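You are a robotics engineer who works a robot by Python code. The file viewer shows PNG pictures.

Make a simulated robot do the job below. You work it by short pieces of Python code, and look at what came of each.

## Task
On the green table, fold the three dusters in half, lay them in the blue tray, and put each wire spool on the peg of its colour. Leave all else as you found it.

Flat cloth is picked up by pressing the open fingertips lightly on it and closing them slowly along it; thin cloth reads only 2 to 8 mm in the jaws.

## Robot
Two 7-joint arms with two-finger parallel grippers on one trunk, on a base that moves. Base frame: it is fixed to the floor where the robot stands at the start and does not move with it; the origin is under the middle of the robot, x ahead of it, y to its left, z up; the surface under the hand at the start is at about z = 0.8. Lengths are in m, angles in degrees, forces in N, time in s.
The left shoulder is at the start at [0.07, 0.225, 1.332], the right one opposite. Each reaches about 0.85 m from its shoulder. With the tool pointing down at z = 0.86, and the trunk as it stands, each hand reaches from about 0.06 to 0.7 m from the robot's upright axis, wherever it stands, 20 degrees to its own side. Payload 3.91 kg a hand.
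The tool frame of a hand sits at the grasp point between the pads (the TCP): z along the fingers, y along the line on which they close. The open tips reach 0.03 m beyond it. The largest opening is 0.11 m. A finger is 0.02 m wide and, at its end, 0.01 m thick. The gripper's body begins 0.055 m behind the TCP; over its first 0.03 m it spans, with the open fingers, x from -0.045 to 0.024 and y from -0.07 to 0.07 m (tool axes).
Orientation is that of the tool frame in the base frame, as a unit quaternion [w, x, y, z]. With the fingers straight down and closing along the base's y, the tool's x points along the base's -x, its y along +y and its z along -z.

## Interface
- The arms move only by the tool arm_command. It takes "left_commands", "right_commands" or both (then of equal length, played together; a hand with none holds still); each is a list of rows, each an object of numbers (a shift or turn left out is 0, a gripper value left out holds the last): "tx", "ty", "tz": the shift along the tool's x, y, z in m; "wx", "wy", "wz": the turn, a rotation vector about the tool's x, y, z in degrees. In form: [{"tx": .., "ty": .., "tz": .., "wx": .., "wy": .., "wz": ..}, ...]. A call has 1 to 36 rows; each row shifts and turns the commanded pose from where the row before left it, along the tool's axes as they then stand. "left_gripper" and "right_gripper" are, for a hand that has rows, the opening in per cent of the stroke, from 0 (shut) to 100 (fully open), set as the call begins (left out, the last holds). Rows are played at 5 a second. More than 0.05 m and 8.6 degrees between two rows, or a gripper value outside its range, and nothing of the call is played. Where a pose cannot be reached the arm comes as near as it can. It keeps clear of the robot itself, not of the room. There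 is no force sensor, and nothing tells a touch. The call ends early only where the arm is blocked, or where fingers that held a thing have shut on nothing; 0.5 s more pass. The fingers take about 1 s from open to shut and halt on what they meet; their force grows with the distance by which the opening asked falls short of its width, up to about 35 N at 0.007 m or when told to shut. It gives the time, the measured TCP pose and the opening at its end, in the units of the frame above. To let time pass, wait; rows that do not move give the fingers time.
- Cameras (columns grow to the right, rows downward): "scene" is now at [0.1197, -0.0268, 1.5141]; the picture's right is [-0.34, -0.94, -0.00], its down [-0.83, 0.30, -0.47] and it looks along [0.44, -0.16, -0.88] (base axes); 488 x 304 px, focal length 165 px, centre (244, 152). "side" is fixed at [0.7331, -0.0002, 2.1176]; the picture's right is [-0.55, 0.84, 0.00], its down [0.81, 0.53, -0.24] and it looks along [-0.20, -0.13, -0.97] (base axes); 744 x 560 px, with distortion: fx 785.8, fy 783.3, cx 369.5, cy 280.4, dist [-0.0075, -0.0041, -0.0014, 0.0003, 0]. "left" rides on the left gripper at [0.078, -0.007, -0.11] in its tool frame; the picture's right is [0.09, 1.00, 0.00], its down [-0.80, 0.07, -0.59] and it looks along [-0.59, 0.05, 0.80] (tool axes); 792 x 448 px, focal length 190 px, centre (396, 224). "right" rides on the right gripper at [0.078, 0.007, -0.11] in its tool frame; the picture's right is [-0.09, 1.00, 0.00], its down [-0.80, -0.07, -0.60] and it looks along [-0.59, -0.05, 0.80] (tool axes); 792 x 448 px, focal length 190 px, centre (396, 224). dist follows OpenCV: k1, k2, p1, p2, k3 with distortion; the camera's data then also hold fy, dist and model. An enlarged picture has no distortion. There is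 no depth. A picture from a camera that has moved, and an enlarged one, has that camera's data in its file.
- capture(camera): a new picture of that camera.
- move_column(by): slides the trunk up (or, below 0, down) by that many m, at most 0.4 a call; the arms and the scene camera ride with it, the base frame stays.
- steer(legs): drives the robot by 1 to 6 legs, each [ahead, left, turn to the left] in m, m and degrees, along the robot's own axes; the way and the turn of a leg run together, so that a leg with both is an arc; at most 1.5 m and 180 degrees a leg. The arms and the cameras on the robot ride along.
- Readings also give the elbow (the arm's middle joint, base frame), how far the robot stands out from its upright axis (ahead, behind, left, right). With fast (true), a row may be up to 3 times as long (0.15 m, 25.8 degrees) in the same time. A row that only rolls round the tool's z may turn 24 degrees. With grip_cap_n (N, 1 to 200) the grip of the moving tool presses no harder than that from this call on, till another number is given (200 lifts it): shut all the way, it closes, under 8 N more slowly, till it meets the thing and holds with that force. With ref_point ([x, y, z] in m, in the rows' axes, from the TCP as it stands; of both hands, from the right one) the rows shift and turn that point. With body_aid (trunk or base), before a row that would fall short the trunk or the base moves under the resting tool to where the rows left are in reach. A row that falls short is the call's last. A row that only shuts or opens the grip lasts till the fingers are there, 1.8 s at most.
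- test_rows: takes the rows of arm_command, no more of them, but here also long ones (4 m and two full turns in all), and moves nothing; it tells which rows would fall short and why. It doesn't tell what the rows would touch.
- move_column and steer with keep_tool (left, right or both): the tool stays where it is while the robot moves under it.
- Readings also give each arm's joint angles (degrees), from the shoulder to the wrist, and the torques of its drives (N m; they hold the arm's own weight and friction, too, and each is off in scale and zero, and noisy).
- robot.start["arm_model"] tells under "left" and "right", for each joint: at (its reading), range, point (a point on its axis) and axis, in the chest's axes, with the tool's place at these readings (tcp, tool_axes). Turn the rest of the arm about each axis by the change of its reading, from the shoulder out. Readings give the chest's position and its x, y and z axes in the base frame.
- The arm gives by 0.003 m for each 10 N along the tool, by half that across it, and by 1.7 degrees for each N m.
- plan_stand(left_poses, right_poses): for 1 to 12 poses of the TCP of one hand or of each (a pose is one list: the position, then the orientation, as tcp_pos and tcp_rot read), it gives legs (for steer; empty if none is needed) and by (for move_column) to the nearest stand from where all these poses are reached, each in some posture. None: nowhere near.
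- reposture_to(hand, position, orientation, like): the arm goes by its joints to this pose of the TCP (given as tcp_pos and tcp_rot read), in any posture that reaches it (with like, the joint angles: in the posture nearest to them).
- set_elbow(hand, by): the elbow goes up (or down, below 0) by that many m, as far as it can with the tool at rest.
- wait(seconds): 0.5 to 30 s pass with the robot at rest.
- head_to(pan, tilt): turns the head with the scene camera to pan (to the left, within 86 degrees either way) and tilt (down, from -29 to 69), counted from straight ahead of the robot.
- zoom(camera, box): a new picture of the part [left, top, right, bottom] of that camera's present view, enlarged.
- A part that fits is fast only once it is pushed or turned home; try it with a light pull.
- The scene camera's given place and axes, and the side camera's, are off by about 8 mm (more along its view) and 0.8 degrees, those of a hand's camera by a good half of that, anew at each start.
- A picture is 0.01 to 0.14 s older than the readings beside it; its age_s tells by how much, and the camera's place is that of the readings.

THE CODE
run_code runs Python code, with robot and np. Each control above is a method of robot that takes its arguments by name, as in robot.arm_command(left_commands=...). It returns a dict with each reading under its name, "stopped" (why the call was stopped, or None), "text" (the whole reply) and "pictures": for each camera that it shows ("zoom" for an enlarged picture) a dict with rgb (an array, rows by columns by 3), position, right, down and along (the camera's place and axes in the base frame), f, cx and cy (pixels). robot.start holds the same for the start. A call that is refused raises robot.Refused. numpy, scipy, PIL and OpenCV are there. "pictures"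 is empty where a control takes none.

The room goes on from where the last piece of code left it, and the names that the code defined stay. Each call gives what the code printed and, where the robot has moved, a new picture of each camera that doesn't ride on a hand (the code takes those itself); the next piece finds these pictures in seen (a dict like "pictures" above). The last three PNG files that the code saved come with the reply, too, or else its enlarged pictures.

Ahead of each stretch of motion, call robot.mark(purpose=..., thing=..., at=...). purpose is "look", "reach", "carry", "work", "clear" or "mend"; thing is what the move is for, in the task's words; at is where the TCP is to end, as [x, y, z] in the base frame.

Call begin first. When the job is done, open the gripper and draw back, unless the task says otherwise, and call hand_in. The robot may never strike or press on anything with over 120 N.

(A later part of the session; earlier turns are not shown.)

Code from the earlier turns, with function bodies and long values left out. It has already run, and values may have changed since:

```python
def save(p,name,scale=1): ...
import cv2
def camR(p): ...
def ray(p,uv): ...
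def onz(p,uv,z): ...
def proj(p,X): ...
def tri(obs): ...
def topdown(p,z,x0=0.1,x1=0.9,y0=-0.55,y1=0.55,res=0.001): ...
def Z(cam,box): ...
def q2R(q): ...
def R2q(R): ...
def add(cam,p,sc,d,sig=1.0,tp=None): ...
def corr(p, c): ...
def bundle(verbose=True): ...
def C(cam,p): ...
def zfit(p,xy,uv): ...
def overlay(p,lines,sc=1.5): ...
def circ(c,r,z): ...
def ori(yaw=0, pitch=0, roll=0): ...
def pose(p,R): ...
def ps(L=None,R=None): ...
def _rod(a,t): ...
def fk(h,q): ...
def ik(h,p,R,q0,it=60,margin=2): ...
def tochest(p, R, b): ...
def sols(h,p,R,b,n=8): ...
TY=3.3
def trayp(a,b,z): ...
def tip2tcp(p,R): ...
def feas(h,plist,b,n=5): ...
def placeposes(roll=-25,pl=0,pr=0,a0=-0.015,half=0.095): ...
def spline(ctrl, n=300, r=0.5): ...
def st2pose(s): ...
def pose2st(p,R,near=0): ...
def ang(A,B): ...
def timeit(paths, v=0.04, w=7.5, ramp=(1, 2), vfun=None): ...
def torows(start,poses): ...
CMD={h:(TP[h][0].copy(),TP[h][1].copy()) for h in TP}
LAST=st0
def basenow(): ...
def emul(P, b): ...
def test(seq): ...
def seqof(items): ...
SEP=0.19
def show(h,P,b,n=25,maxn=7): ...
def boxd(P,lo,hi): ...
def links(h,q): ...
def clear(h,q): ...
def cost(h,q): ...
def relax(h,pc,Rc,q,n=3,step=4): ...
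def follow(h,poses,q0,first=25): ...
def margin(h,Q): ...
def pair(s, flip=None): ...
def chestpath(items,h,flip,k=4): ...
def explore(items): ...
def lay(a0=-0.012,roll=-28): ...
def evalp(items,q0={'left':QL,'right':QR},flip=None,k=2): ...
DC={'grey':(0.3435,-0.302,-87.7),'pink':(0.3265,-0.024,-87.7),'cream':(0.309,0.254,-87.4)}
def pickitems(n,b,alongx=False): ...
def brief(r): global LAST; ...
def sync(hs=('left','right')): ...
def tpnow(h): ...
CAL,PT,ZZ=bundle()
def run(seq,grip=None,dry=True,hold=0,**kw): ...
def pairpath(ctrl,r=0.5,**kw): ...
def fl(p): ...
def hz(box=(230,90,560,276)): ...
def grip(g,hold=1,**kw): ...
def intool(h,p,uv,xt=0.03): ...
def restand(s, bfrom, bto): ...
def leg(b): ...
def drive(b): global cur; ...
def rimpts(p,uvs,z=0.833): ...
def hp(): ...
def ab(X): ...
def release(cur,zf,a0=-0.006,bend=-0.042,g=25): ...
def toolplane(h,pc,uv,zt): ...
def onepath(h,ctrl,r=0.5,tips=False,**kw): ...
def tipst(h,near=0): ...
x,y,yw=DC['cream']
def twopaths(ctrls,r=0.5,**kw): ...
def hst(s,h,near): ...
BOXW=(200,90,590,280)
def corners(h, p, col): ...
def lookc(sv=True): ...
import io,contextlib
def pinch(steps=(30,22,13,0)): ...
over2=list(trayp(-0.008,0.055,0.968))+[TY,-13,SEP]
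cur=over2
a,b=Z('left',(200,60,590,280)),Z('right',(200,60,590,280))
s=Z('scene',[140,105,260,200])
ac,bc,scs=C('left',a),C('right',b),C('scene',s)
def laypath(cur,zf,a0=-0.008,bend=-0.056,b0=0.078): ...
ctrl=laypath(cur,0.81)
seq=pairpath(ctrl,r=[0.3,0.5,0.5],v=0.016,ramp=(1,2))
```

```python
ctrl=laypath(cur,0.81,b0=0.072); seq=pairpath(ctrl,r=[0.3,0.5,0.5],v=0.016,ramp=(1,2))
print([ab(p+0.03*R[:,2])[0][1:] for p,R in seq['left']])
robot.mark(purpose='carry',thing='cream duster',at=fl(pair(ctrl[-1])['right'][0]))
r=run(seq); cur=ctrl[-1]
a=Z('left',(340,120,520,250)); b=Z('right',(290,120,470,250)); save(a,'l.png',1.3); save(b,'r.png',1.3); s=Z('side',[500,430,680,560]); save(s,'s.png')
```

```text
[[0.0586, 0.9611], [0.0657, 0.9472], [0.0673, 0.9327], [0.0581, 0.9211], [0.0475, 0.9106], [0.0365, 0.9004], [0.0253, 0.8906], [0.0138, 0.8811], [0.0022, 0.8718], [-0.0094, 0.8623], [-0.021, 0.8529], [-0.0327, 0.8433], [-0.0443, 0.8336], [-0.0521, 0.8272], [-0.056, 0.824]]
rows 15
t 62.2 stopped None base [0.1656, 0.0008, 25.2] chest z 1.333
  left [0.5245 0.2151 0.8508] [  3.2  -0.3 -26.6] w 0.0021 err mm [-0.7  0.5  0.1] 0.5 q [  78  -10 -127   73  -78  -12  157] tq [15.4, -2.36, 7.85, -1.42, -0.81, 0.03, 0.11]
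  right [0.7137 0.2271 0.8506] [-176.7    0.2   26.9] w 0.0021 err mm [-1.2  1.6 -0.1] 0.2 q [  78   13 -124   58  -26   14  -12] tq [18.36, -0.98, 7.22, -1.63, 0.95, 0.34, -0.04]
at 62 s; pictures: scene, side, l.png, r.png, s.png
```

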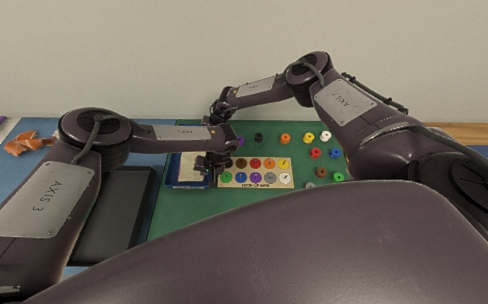

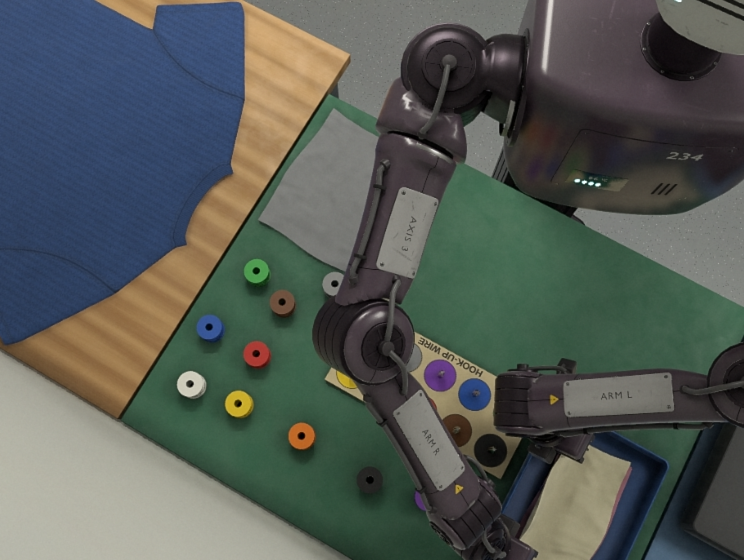

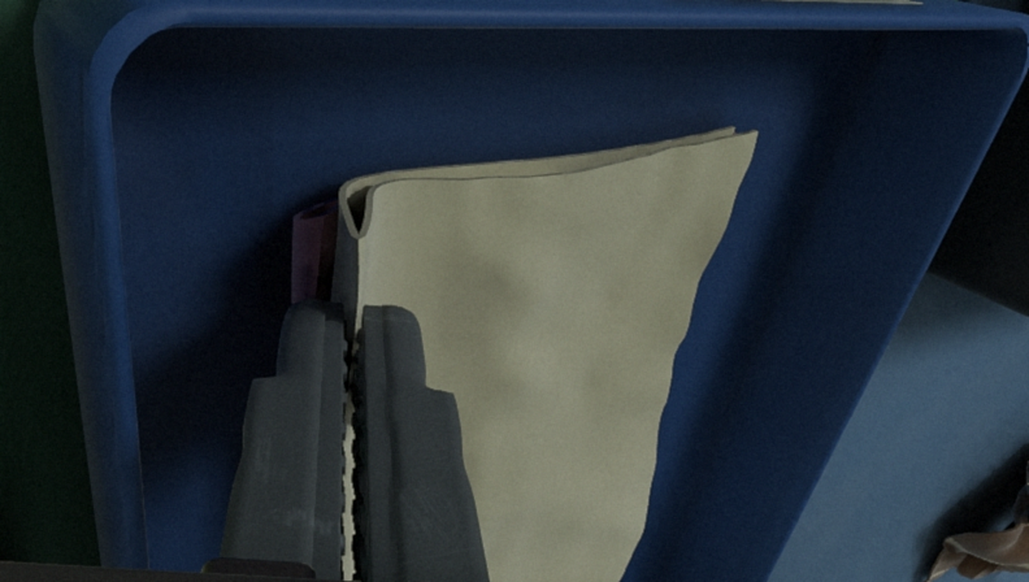

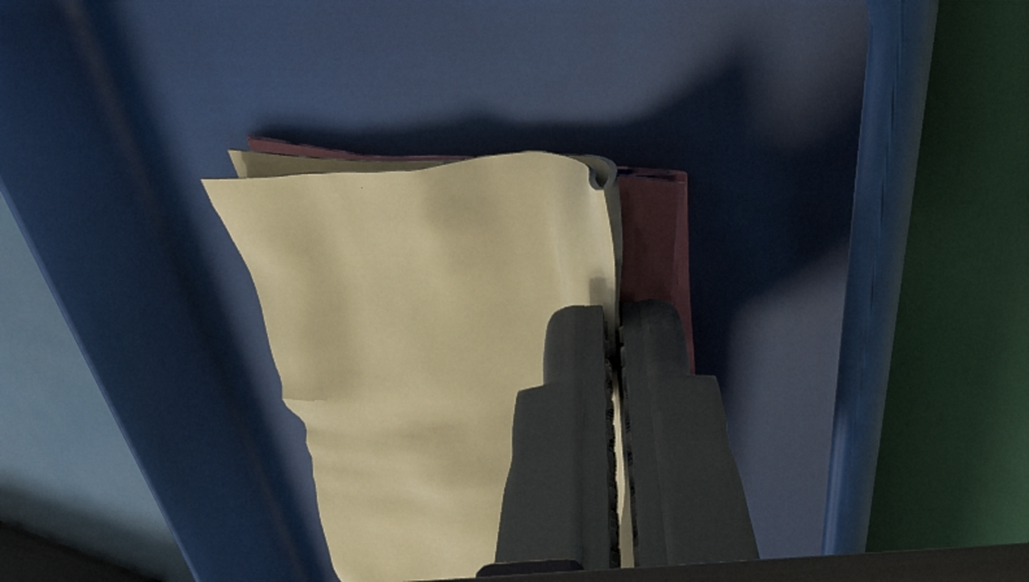

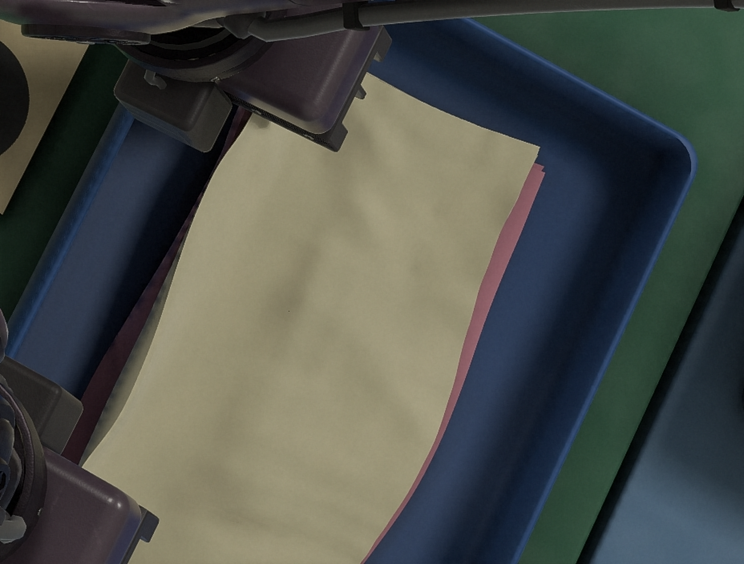

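```python
DC['grey']=(0.343,-0.300,-87.7); x,y,yw=DC['grey']
B=basenow(); G=(0.09,-0.01,-28,B[3])
pre=[x,y,0.885,yw,0,SEP]; preB=restand(pre,G,B); print(np.round(preB,3))
def release(zf,after,a0=-0.008,bend=-0.056,wipe=0.014):
    s1=list(trayp(a0,bend-0.001,zf+0.0155))+[TY,-27,SEP]
    ctrl=[s1,list(trayp(a0,bend-wipe,zf+0.034))+[TY,-25,SEP],list(trayp(a0,bend-wipe-0.005,0.90))+[TY,-12,SEP]]+after
    seq=pairpath(ctrl,ramp=(2,2),vfun=lambda h,p,s:0.009 if p[2]<zf+0.066 else 0.035); p1=pair(s1)
    for h in seq: seq[h]=[p1[h]]*3+seq[h]
    return seq,ctrl[-1]
seq,tgt=release(0.81,[preB])
more=seqof([([x,y,0.80,yw,0,SEP],G),([x,y,0.92,yw,0,SEP],G),([x+0.03,y+0.03,0.975,yw+10,0,SEP],G),(over2,B)]+[(s_,B) for s_ in laypath(over2,0.817,b0=0.072)[1:]])
print(test({h:seq[h]+more[h] for h in seq}))
robot.mark(purpose='clear',thing='cream duster',at=fl(pair(tgt)['right'][0]))
r=run(seq,grip=20); cur=tgt
save(Z('scene',[140,105,260,200]),'s.png',2); save(Z('side',[500,430,680,560]),'s2.png')
```

```text
[  0.549   0.03    0.885 -34.5     0.      0.19 ]
every row is in reach
rows 17
t 66.3 stopped None base [0.1656, 0.0008, 25.2] chest z 1.33
  left [0.4711 0.0834 0.9163] [-34.6  -0.    0.3] w 0.0221 err mm [ 0.  -0.1  1.3] 0.3 q [  87   -2 -116  101  -65   -8  132] tq [13.71, 0.17, 10.01, -0.74, -0.19, 0.07, 0.19]
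  right [ 0.6265 -0.0232  0.9152] [145.6  -0.   -0.1] w 0.0221 err mm [-1.2  0.9  0.2] 0.1 q [  93   46 -124  108  -59   -8   29] tq [13.18, -0.92, 7.69, 0.95, -0.07, 0.19, 0.06]
at 66 s; pictures: scene, side, s.png, s2.png
```

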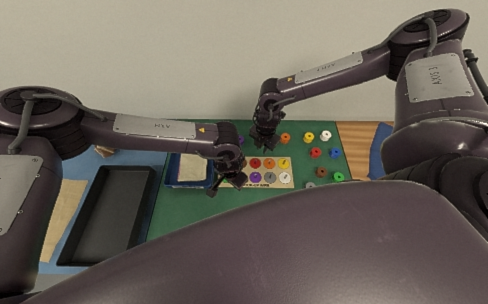

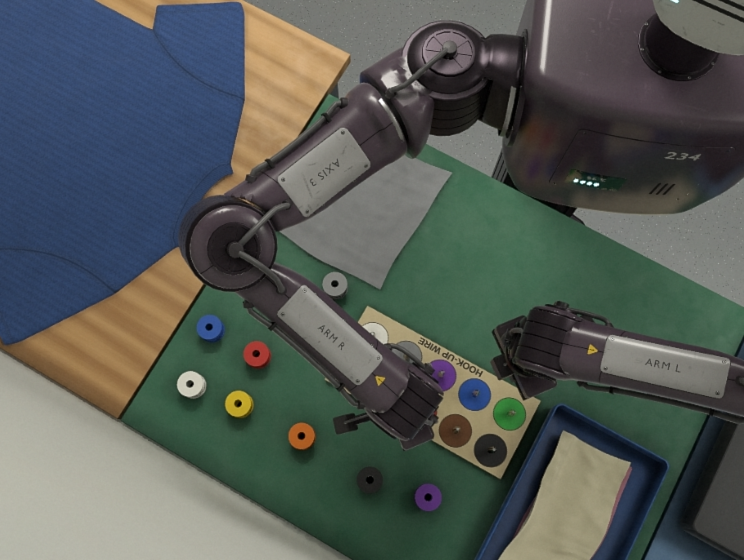

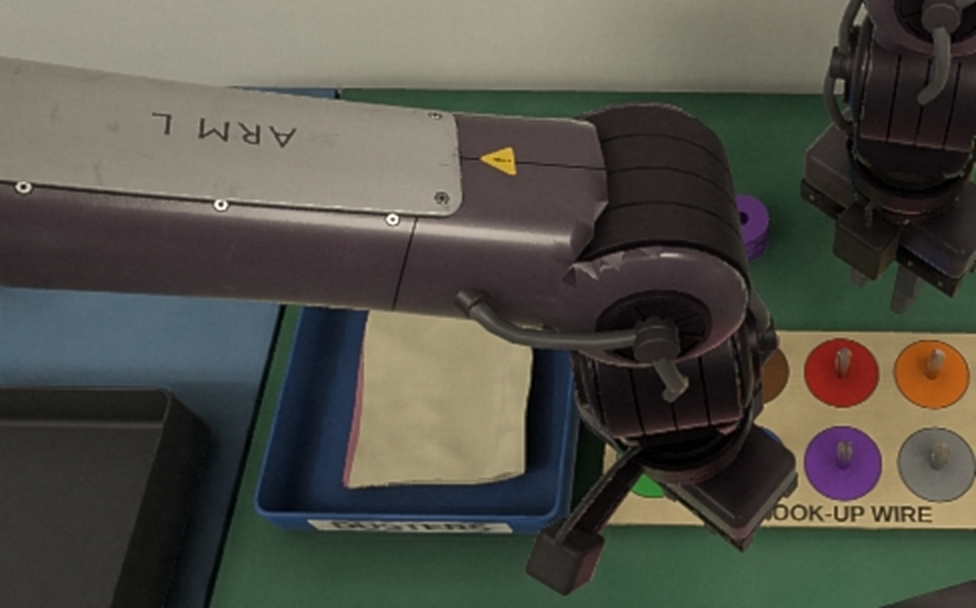

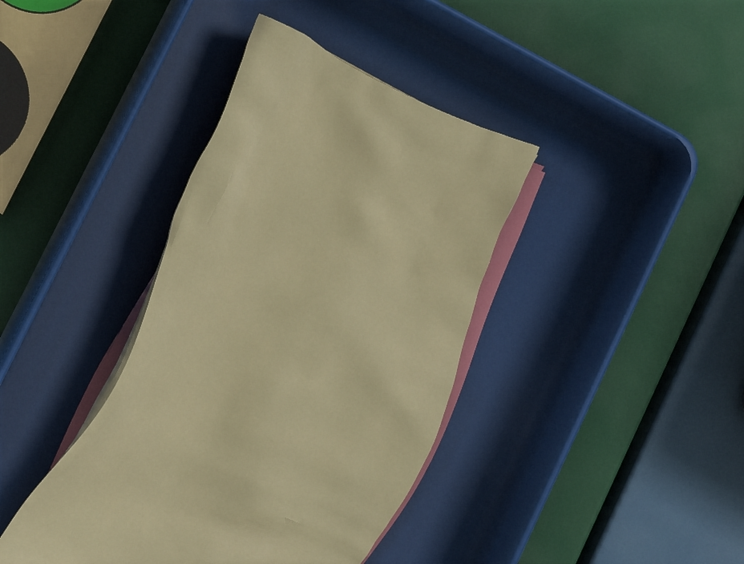

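```python
a,b=hp()
```

```text
at 66 s; pictures: l.png, r.png
```

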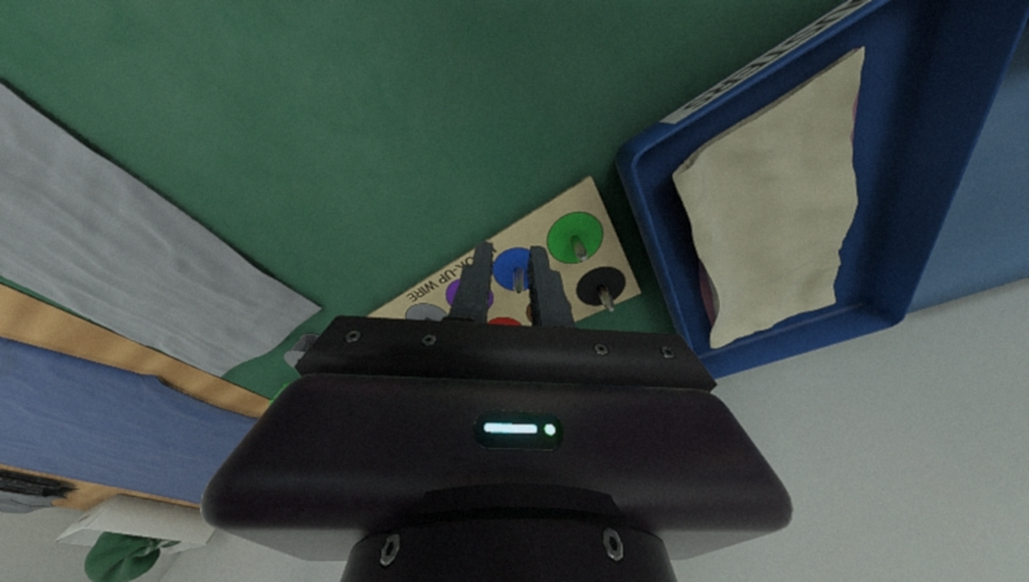

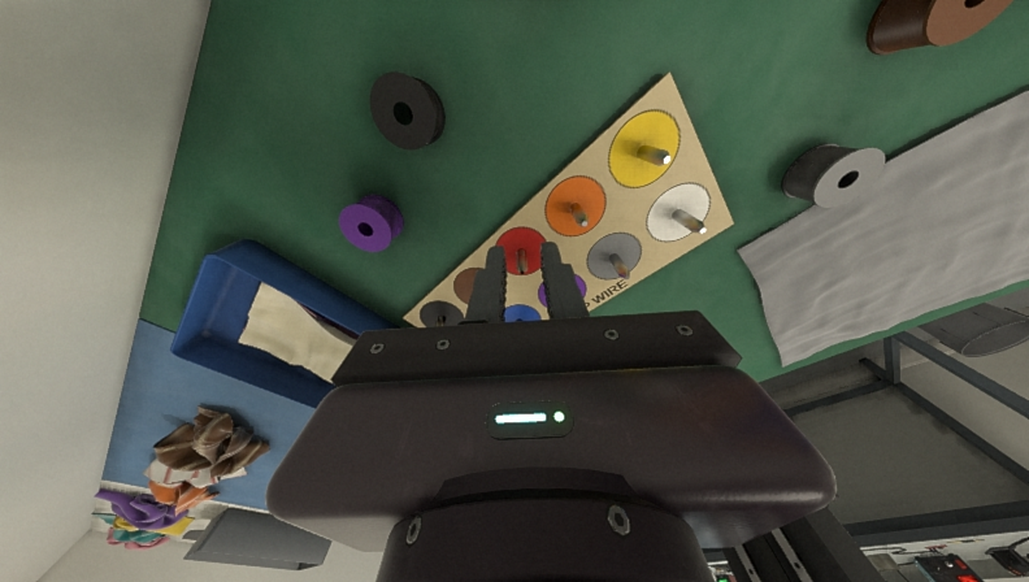

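```python
scs=C('side',Z('side',[500,430,680,560])); ac=C('left',a); bc=C('right',b)
for uv,uv2 in(((675,175),(260,14)),((864,46),(540,147))):
    X,e=tri([(ac,np.array(uv)/1.3),(scs,uv2)]); print(ab(X),e)
for uv,uv2 in(((716,348),(262,283)),((836,303),(239,342))):
    X,e=tri([(ac,np.array(uv)/1.3),(bc,np.array(uv2)/1.3)]); print(ab(X),e)
zr5=Z('right',[260,40,690,283]); tr5=tpnow('right')
robot.mark(purpose='reach',thing='grey duster',at=fl(pair([x,y,0.799,yw,0,SEP])['right'][0]))
drive(G); sync(); print(np.round(cur,4))
for h in('left','right'):
    p=robot.capture(camera=h)['pictures'][h]; save(p,h[0]+'.png',1.3)
```

```text
[[-0.1281, -0.0723, 0.8235]] [array([-0.6,  0.5]), array([1.6, 0.3])]
[[-0.1379, 0.0465, 0.8151]] [array([-0.4,  0.4]), array([ 0.6, -0.2])]
[[0.1188, -0.0688, 0.8169]] [array([-0.3, -0.2]), array([-0.4,  0.2])]
[[0.1094, 0.0536, 0.8169]] [array([-0.3, -0.1]), array([-0.3,  0.2])]
leg [-0.0781, -0.0131, -53.2]
t 69.2 stopped None base [0.0913, -0.0098, -28.7] chest z 1.33
  left [ 0.3375 -0.2083  0.9162] [-88.2  -0.    0.3] w 0.0221 err mm [-133.6 -291.8    1.2] 53.7 q [  87   -2 -116  101  -65   -8  132] tq [13.61, -0.41, 10.58, -0.77, -0.18, 0.1, 0.17]
  right [ 0.3434 -0.3965  0.915 ] [91.9  0.  -0.2] w 0.0221 err mm [-284.3 -372.4    0. ] 53.6 q [  93   46 -124  108  -59   -8   29] tq [14.1, 0.01, 7.44, 1.0, 0.01, 0.13, -0.01]
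  after drive err left [-0.6 -0.4  1.2]
  after drive err right [0.  1.3 0. ]
[  0.3407  -0.3029   0.885  -88.4      0.       0.19  ]
at 69 s; pictures: scene, side, l.png, r.png
```

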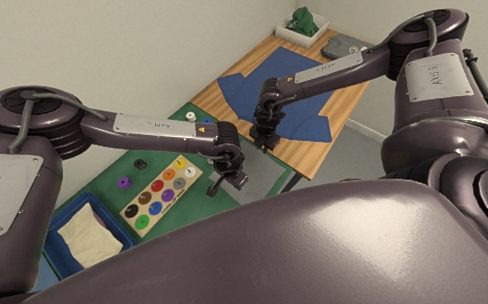

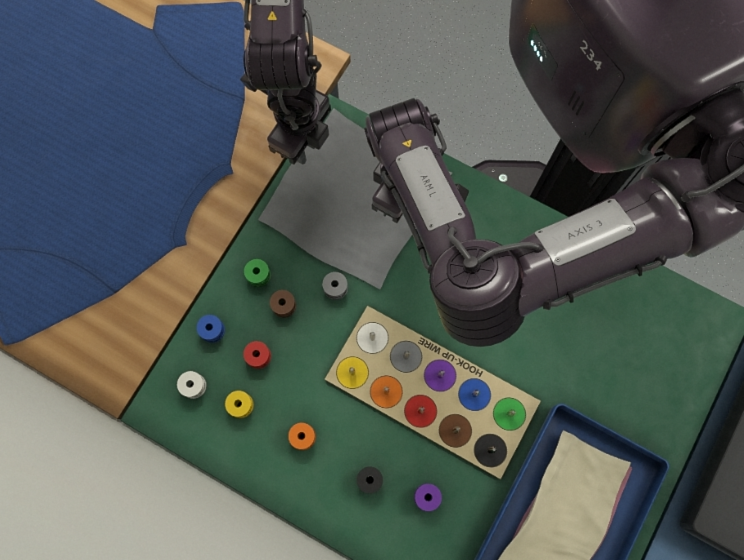

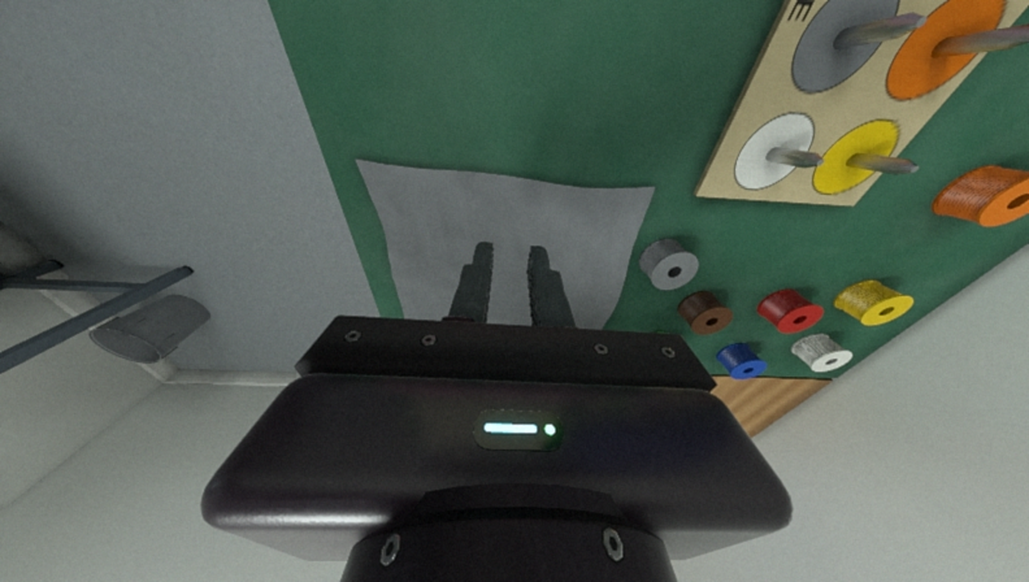

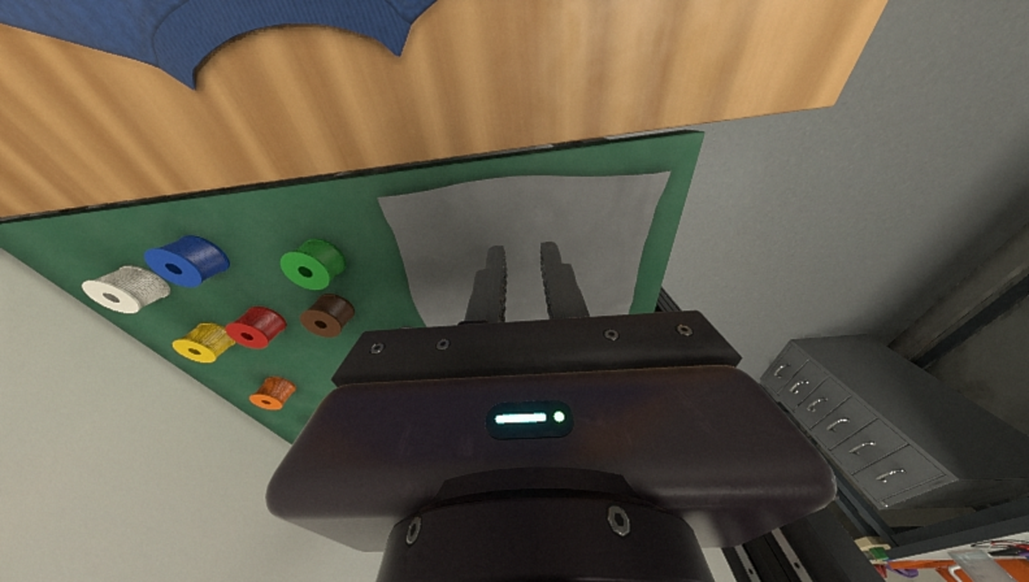

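```python
a=robot.capture(camera='left')['pictures']['left']; b=robot.capture(camera='right')['pictures']['right']
gc=np.r_[onz(C('left',a),np.array([(355,159),(655,187)])/1.3,0.803),onz(C('right',b),np.array([(377,198),(671,171)])/1.3,0.803)]; print(gc,gc.mean(0))
print('spool check',onz(C('left',a),np.array([675,272])/1.3,ZZ['s'])-PT['s_grey'],onz(C('right',b),np.array([300,268])/1.3,ZZ['s'])-PT['s_green'])
ml,mr=(gc[0]+gc[1])/2,(gc[2]+gc[3])/2; yw=float(np.degrees(np.arctan2(mr[1]-ml[1],mr[0]-ml[0]))); x,y=(ml[:2]+mr[:2])/2+[0.003,-0.001]; print(x,y,yw)
assert abs(x-0.342)<0.006 and abs(y+0.3)<0.006 and abs(yw+87.7)<2
tgt=[x,y,0.7988,yw,0,SEP]
r=run(pairpath([cur,[x,y,0.84,yw,0,SEP],tgt],ramp=(1,2),vfun=lambda h,p,s:0.025 if p[2]>0.848 else 0.01),grip=38); cur=tgt
a,b=hz(BOXW)
```

```text
[[ 0.2068 -0.1787  0.803 ]
 [ 0.4579 -0.1699  0.803 ]
 [ 0.4706 -0.419   0.803 ]
 [ 0.2168 -0.4273  0.803 ]] [ 0.338  -0.2987  0.803 ]
spool check [ 0.0002  0.0002 -0.    ] [ 0.0027 -0.0042  0.    ]
0.34103611742660306 -0.29972844981652824 -87.39371104793571
rows 7
t 70.8 stopped None base [0.0913, -0.0098, -28.8] chest z 1.3312
  left [ 0.3359 -0.2053  0.8314] [-87.2   0.2   0. ] w 0.042 err mm [-0.8 -0.5  2.6] 0.2 q [  77   -4 -124   89  -57  -13  125] tq [11.11, -1.57, 7.13, -0.43, 0.0, 0.13, 0.08]
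  right [ 0.345  -0.395   0.8311] [92.4 -0.2  0.1] w 0.042 err mm [-0.4 -0.4  2.3] 0.3 q [  79   41 -123   96  -51  -12   22] tq [11.99, -0.28, 6.79, 1.13, 0.54, 0.34, 0.02]
at 71 s; pictures: scene, side, l.png, r.png
```

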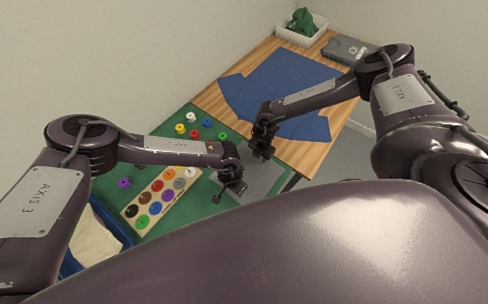

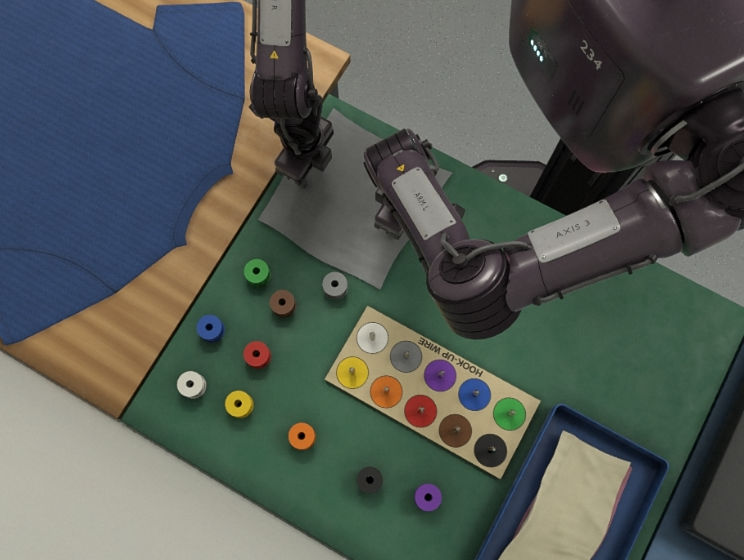

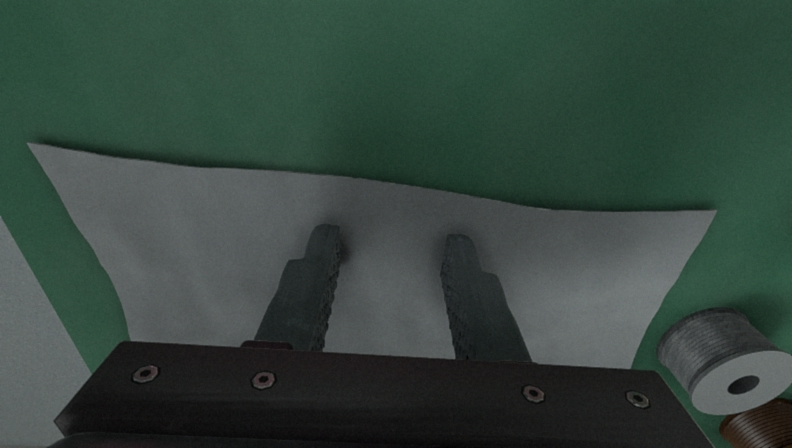

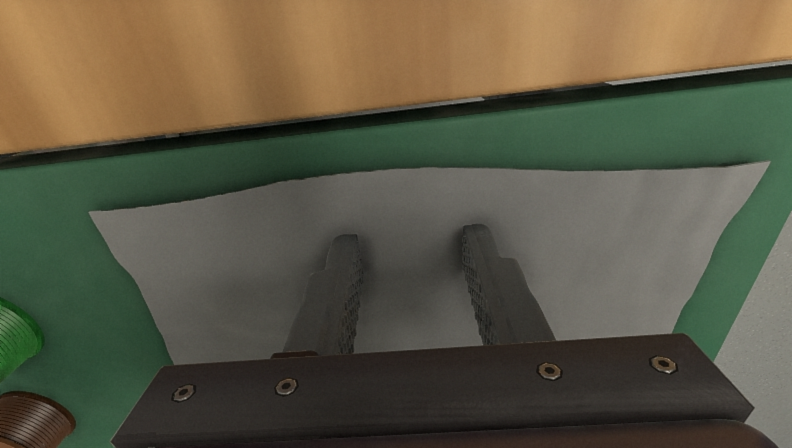

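```python
robot.mark(purpose='work',thing='grey duster',at=fl(pair(cur)['right'][0]))
pinch(); a,b=hz(BOXW)
```

```text
30 0.033 0.0328 None
22 0.0237 0.0231 None
13 0.0147 0.0139 None
0 0.0021 0.0021 None
t 74.4 stopped None base [0.0913, -0.0098, -28.8] chest z 1.3309
  left [ 0.3361 -0.2057  0.8314] [-87.4  -0.2  -0.1] w 0.0021 err mm [-0.6 -0.9  2.6] 0.3 q [  77   -5 -124   89  -57  -13  125] tq [11.34, -1.7, 6.85, -0.54, -0.05, 0.06, 0.09]
  right [ 0.3453 -0.3948  0.831 ] [92.4 -0.1 -0.1] w 0.0021 err mm [-0.1 -0.2  2.2] 0.2 q [  79   41 -123   96  -51  -12   22] tq [12.61, 0.85, 6.46, 0.91, 0.27, 0.06, 0.02]
at 74 s; pictures: scene, side, l.png, r.png
```

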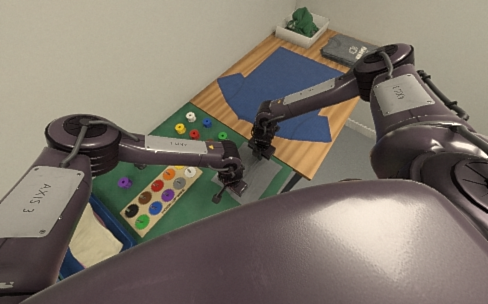

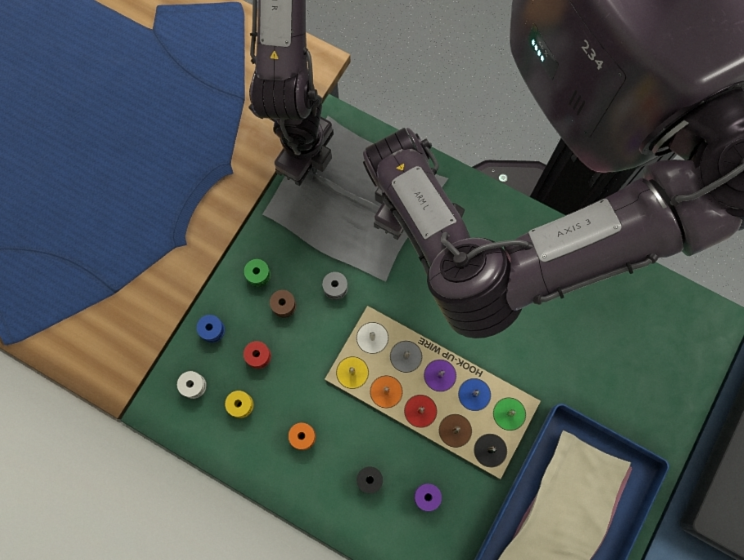

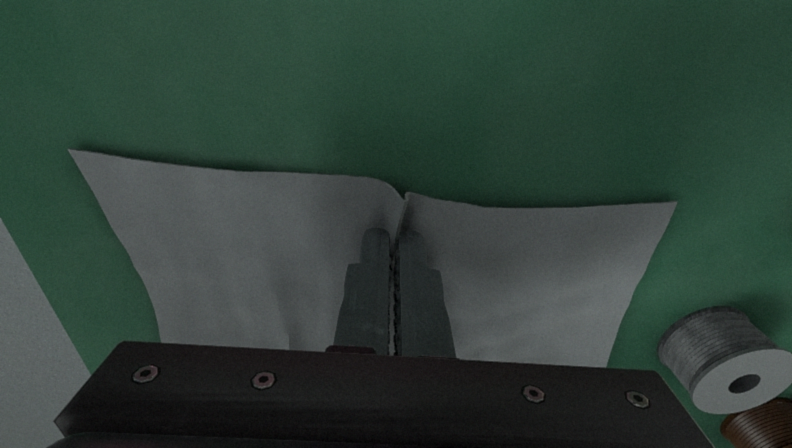

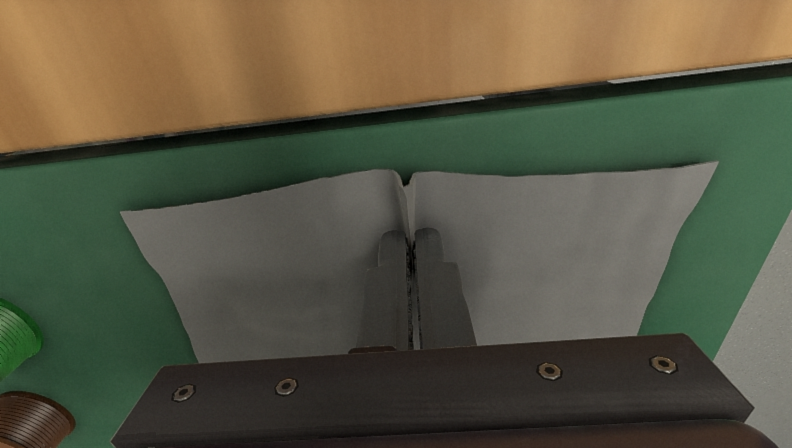

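```python
B=basenow(); P=(0.168,0.0,25.3,B[3])
over3=list(trayp(-0.008,0.04,0.982))+[TY,-12,SEP]; oB=restand(over3,P,B)
ctrl=[cur,[x,y,0.93,yw,0,SEP],[x+0.05,y+0.02,0.982,yw+6,0,SEP],oB]
seq=pairpath(ctrl,r=[0.35,0.5],w=7,ramp=(3,3),vfun=lambda h,p,s:0.022 if p[2]<0.95 else 0.035)
more=seqof([(s_,P) for s_ in laypath(over3,0.818,b0=0.072)[1:]]); print(test({h:seq[h]+more[h] for h in seq}))
robot.mark(purpose='work',thing='grey duster',at=fl(pair(oB)['right'][0]))
r=run(seq); cur=oB
assert min(r['left_gripper_width'],r['right_gripper_width'])>0.001
robot.mark(purpose='carry',thing='grey duster',at=fl(pair(over3)['right'][0]))
drive(P); sync(); print(np.round(cur,4),ab(np.array(cur[:3])))
a,b=hz((200,60,590,280)); s=Z('scene',[140,105,260,200]); save(s,'s.png',2)
```

```text
every row is in reach
rows 20
t 79.7 stopped None base [0.0913, -0.0098, -28.8] chest z 1.3302
  left [ 0.5543 -0.1071  1.0118] [-50.9  -0.  -11.8] w 0.0021 err mm [-0.4  0.9  0.5] 0.2 q [ 107   24 -121  105  -72    2  147] tq [15.99, 0.33, 9.34, -2.17, -0.43, 0.03, 0.11]
  right [ 0.6743 -0.2547  1.0123] [129.1  -0.1  12.1] w 0.0021 err mm [-0.4  0.5  1. ] 0.2 q [  92  -13 -121   34  -60   29  -11] tq [20.45, 0.56, 4.97, -3.51, 0.42, 0.08, -0.01]
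leg [0.0793, 0.0126, 54.1]
t 83.0 stopped None base [0.1713, 0.0015, 25.1] chest z 1.3302
  left [0.5207 0.3192 1.0113] [  2.9  -0.1 -11.7] w 0.0021 err mm [-34.  427.2  -0. ] 53.7 q [ 106   23 -121  105  -72    2  147] tq [16.37, 0.85, 9.68, -2.15, -0.4, -0.01, 0.2]
  right [0.7107 0.3294 1.0121] [-177.1   -0.1   12.1] w 0.0021 err mm [ 36.  584.6   0.8] 53.7 q [  92  -13 -121   34  -60   29  -11] tq [20.22, 0.44, 4.76, -3.16, 0.41, 0.08, 0.04]
  after drive err left [-2.9  1.2 -0. ]
  after drive err right [-2.7  1.1  0.8]
[  0.6182   0.3294   0.982    3.1    -12.       0.19  ] [[-0.0036, 0.0397, 0.982]]
at 84 s; pictures: scene, side, l.png, r.png, s.png
```

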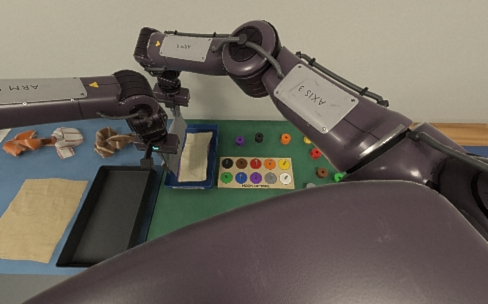

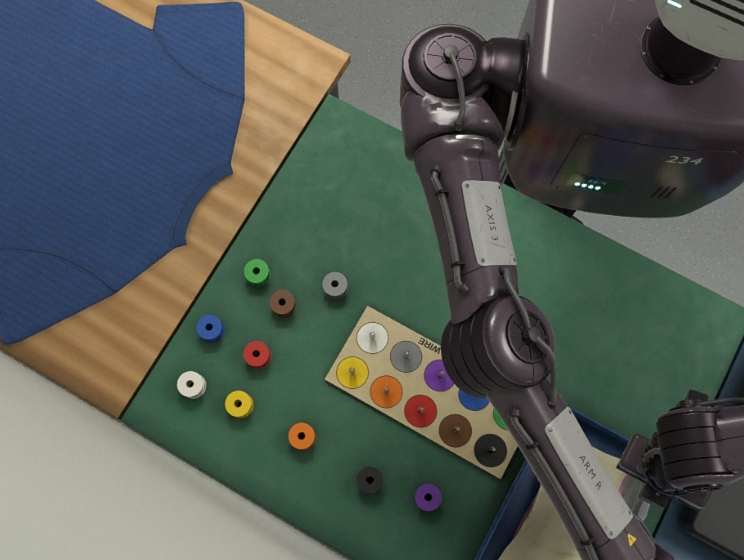

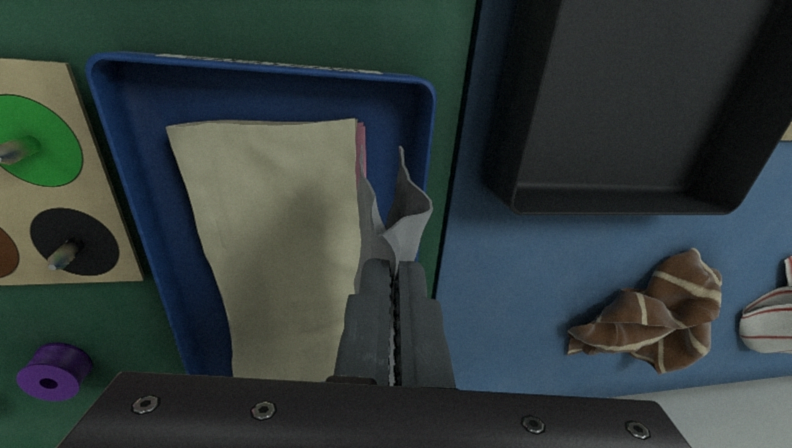

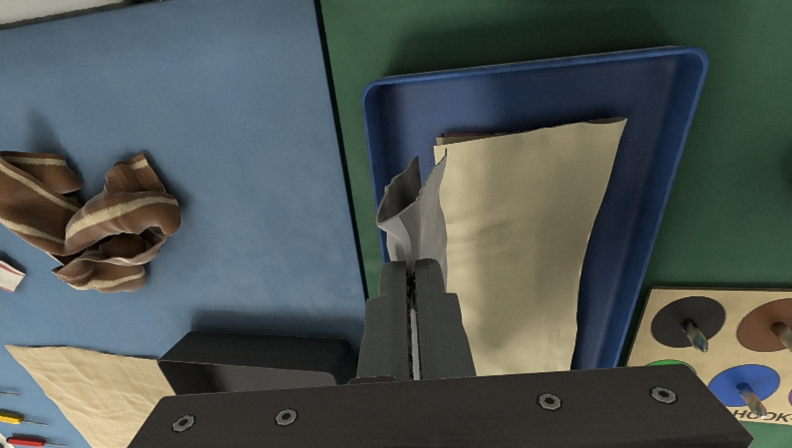

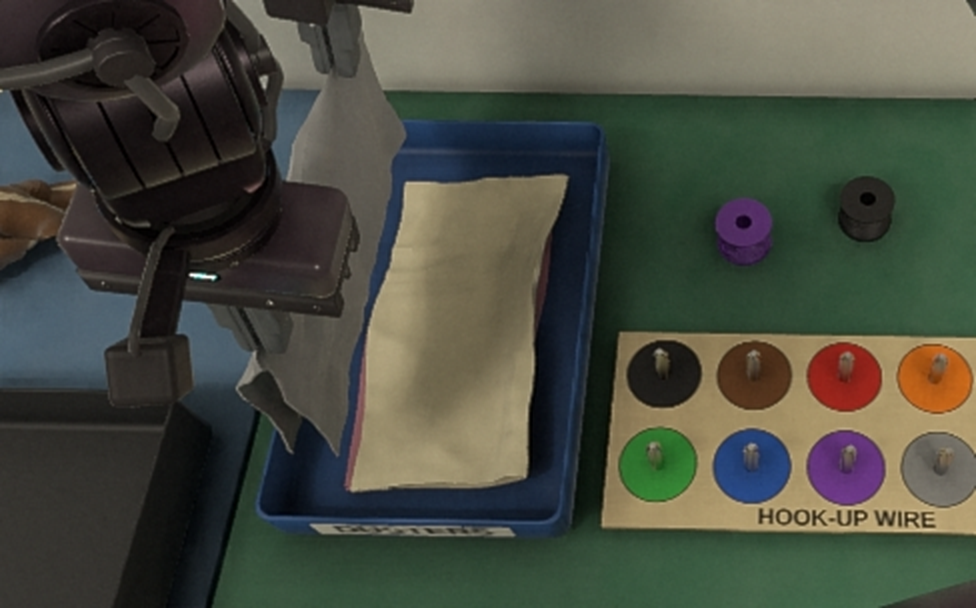

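```python
ac,bc,scs=C('left',a),C('right',b),C('scene',s)
for nm,p,uv,uv2 in(('near bottom',ac,(355,152),(337,456)),('near top',ac,(400,147),(290,452)),('far bottom',bc,(446,150),(407,133))):
    X,e=tri([(p,uv),(scs,np.array(uv2)/2)]); print(nm,ab(X),e)
ctrl=laypath(cur,0.819,a0=-0.007,bend=-0.054,b0=0.071); ctrl[1][2]-=0.002; seq=pairpath(ctrl,r=[0.3,0.5,0.5],v=0.016,ramp=(1,2))
print([ab(p+0.03*R[:,2])[0][1:] for p,R in seq['left']])
robot.mark(purpose='carry',thing='grey duster',at=fl(pair(ctrl[-1])['right'][0]))
r=run(seq); cur=ctrl[-1]
a=Z('left',(340,120,520,250)); b=Z('right',(290,120,470,250)); save(a,'l.png',1.3); save(b,'r.png',1.3); s=Z('side',[500,430,680,560]); save(s,'s.png')
```

```text
near bottom [[-0.1268, 0.0422, 0.8575]] [array([ 1. , -2.7]), array([ 0.7, -1.2])]
near top [[-0.1319, 0.0665, 0.8727]] [array([-0.4,  0.6]), array([-0.2,  0.3])]
far bottom [[0.1174, 0.038, 0.8701]] [array([ 0.5, -0.2]), array([-0.2,  0. ])]
[[0.045, 0.9756], [0.0549, 0.9628], [0.0644, 0.9498], [0.0632, 0.935], [0.0524, 0.9239], [0.0411, 0.9133], [0.0295, 0.9031], [0.0176, 0.8932], [0.0056, 0.8835], [-0.0064, 0.8736], [-0.0183, 0.8637], [-0.0302, 0.8535], [-0.0421, 0.8433], [-0.05, 0.8364], [-0.054, 0.833]]
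rows 15
t 88.0 stopped None base [0.1714, 0.0015, 25.1] chest z 1.3294
  left [0.5274 0.2149 0.8602] [  3.4   0.  -27.3] w 0.0021 err mm [ 1.3 -1.7  0.5] 0.3 q [  82  -11 -129   76  -77   -9  160] tq [15.29, -0.89, 7.36, -1.43, -0.73, -0.15, 0.18]
  right [0.7167 0.2277 0.8607] [-176.8   -0.1   27.4] w 0.0021 err mm [1.  0.1 1. ] 0.5 q [  75   17 -114   60  -33   10  -19] tq [18.19, -0.47, 7.87, -0.43, 0.99, 0.29, 0.06]
at 88 s; pictures: scene, side, l.png, r.png, s.png
```

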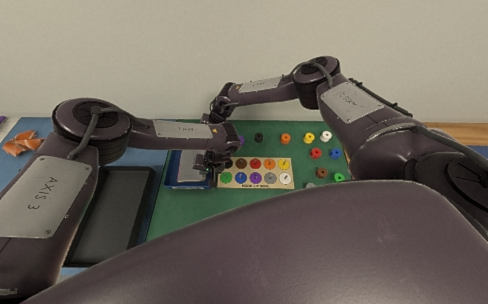

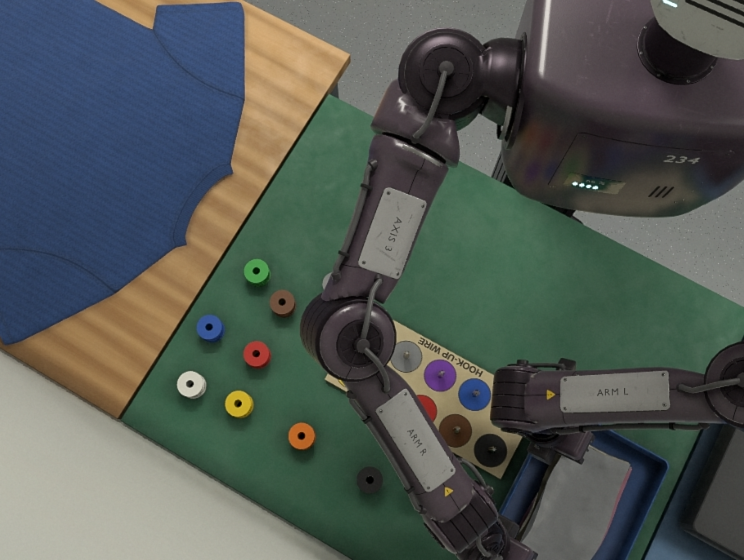

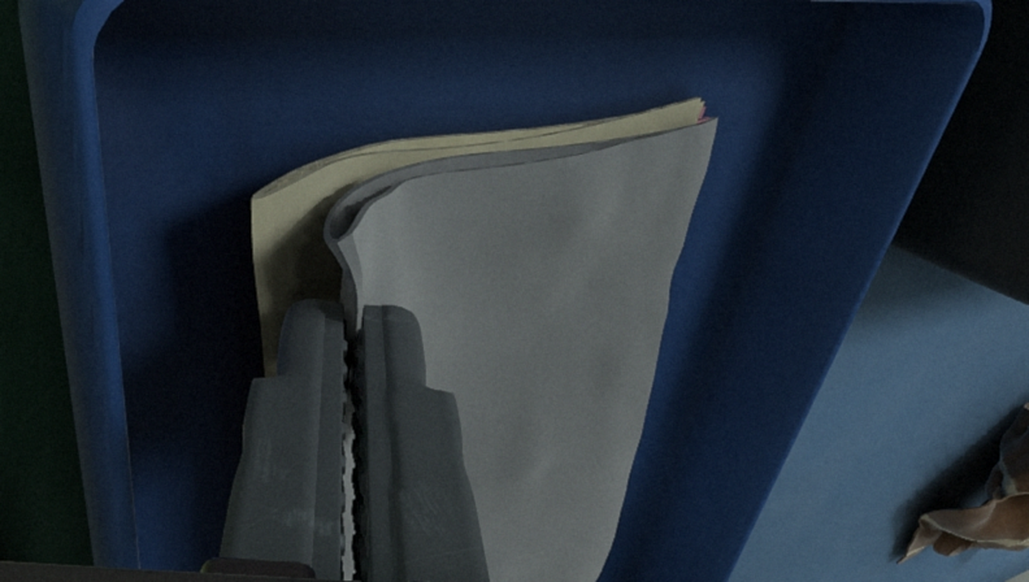

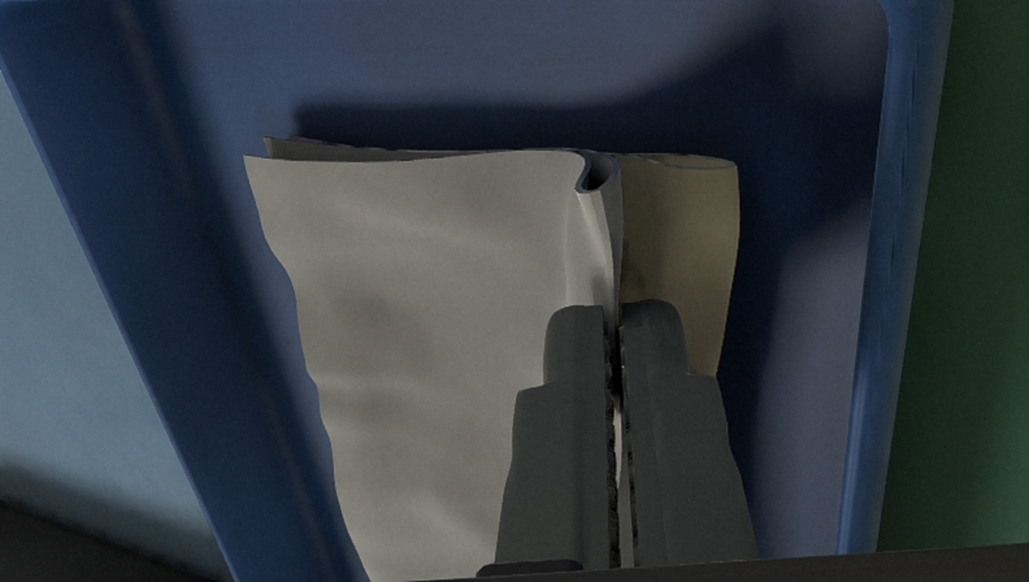

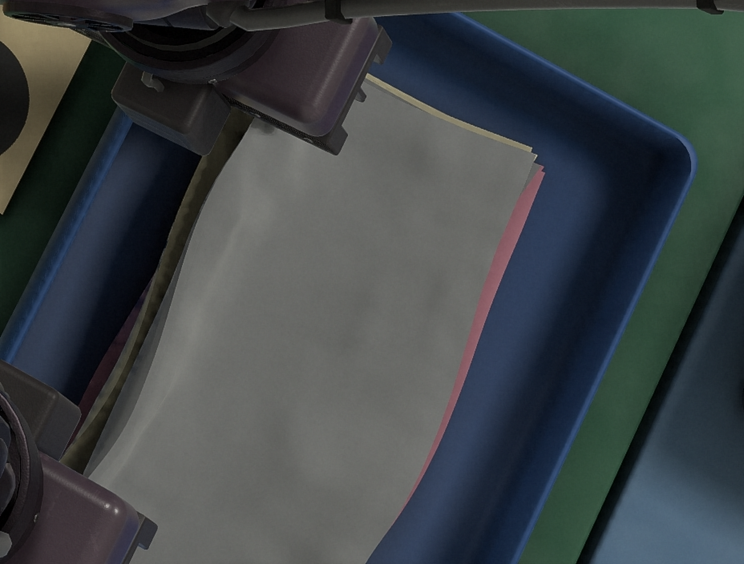

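```python
ORDER=['purple','black','orange','yellow','white','red','blue','brown','green','grey']
PYAW=138.0
GY={'purple':140,'black':135,'orange':125,'yellow':115,'white':100,'red':115,'blue':115,'brown':115,'green':115,'grey':120}
def T(p,z,yaw): return (np.array([p[0],p[1],z]),ori(yaw))
def spoolseq(k):
    s_,p_=PT['s_'+k],PT['p_'+k]
    return [T(s_,0.89,GY[k]),T(s_,0.835,GY[k]),T(s_,0.895,GY[k]),T(p_,0.895,PYAW),T(p_,0.841,PYAW),T(p_,0.89,PYAW)]
park=(np.array([0.36,0.37,0.95]),ori(-30))
for grp in (ORDER[:5],ORDER[5:]):
    sq=[(CMD['right'][0]+[0,0,0.06],ori(175))]+sum([spoolseq(k) for k in grp],[])
    print(grp,test({'right':sq,'left':[(CMD['left'][0]+[0,0,0.06],ori(0))]+[park]*(len(sq)-1)}))
B=basenow()
for k in ORDER:
    ps_=[tochest(*P_,B) for P_ in spoolseq(k)]; Q,f=follow('right',[ps_[3],ps_[4]],LAST['right_joint angles']); Q2,f2=follow('right',[ps_[0],ps_[1]],Q[0])
    print(k,f,f2,np.round(Q2[-1]).astype(int),np.round(Q[-1]).astype(int))
```

```text
['purple', 'black', 'orange', 'yellow', 'white'] every row is in reach
Traceback (most recent call last):
  File "code52", line 11, in <module>
    print(grp,test({'right':sq,'left':[(CMD['left'][0]+[0,0,0.06],ori(0))]+[park]*(len(sq)-1)}))
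              ~~~~^^^^^^^^^^^^^^^^^^^^^^^^^^^^^^^^^^^^^^^^^^^^^^^^^^^^^^^^^^^^^^^^^^^^^^^^^^^^^
  File "code13", line 51, in test
    return robot.test_rows(**kw)['text']
           ~~~~~~~~~~~~~~~^^^^^^
Refused: row 23 goes too far
at 88 s; pictures: scene, side
```

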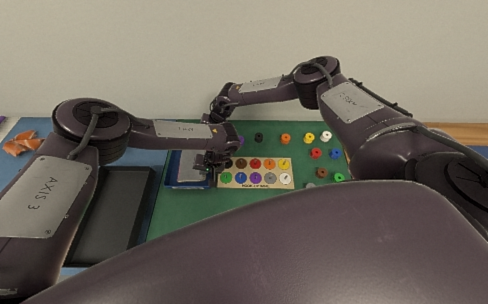

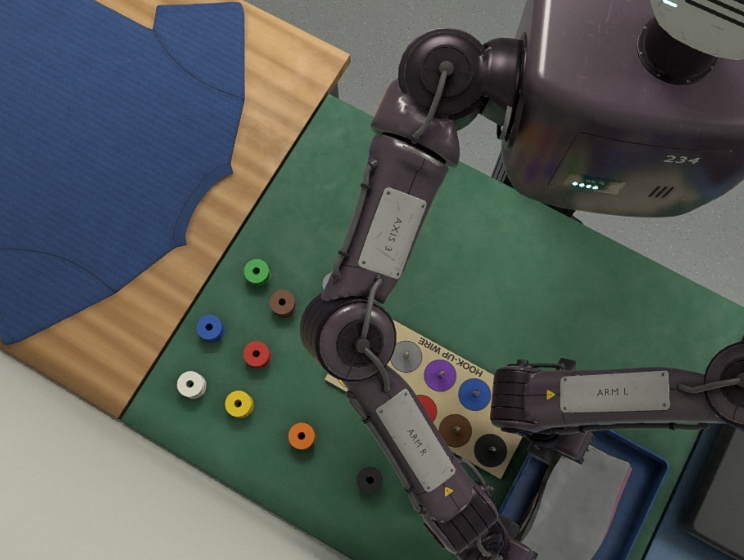

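```python
for grp in (ORDER[4:7],ORDER[7:]):
    sq=[(CMD['right'][0]+[0,0,0.06],ori(175))]+sum([spoolseq(k) for k in grp],[])
    print(grp,test({'right':sq,'left':[(CMD['left'][0]+[0,0,0.06],ori(0))]+[park]*(len(sq)-1)}))
B=basenow()
for k in ORDER:
    ps_=[tochest(*P_,B) for P_ in spoolseq(k)]; q=np.array([85,25,-120,85,-55,-5,10.])
    o=[]
    for i in(0,1,4):
        q2,e=ik('right',*ps_[i],q); q2=relax('right',*ps_[i],q2,15); o.append((np.round(q2).astype(int).tolist(),round(e*1000)))
    print(k,o)
```

```text
['white', 'red', 'blue'] every row is in reach
['brown', 'green', 'grey'] every row is in reach
purple [([86, 24, -119, 75, -59, 4, 28], 0), ([75, 22, -113, 65, -58, -1, 21], 0), ([69, 42, -113, 109, -59, -26, 40], 0)]
black [([85, 39, -118, 80, -59, 2, 23], 0), ([74, 36, -111, 71, -57, -2, 17], 0), ([78, 16, -118, 83, -58, -8, 44], 0)]
orange [([82, 60, -114, 87, -59, -2, 18], 0), ([70, 56, -107, 79, -55, -4, 13], 0), ([71, 54, -112, 105, -55, -20, 23], 0)]
yellow [([81, 72, -113, 82, -58, 1, 11], 0), ([67, 67, -106, 74, -52, 1, 9], 0), ([66, 66, -108, 107, -53, -20, 13], 0)]
white [([77, 75, -110, 71, -58, 7, 13], 0), ([65, 69, -106, 62, -51, 9, 13], 0), ([56, 70, -103, 117, -52, -29, 15], 0)]
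red [([62, 87, -96, 100, -57, -7, 11], 0), ([59, 80, -102, 93, -48, -7, 11], 0), ([72, 42, -112, 100, -58, -18, 32], 0)]
blue [([35, 93, -74, 91, -52, 1, 0], 0), ([30, 85, -74, 84, -46, 1, -2], 0), ([74, 28, -117, 102, -59, -20, 49], 0)]
brown [([30, 99, -77, 117, -44, -12, 14], 0), ([22, 91, -75, 109, -38, -14, 11], 0), ([76, 29, -116, 92, -57, -13, 40], 0)]
green [([30, 107, -86, 115, -34, -6, 5], 0), ([23, 98, -86, 107, -28, -7, 5], 0), ([76, 15, -118, 92, -59, -15, 54], 0)]
grey [([25, 98, -79, 131, -41, -25, 17], 0), ([18, 89, -77, 121, -35, -27, 13], 0), ([64, 57, -110, 114, -56, -29, 29], 0)]
at 88 s; pictures: scene, side
```

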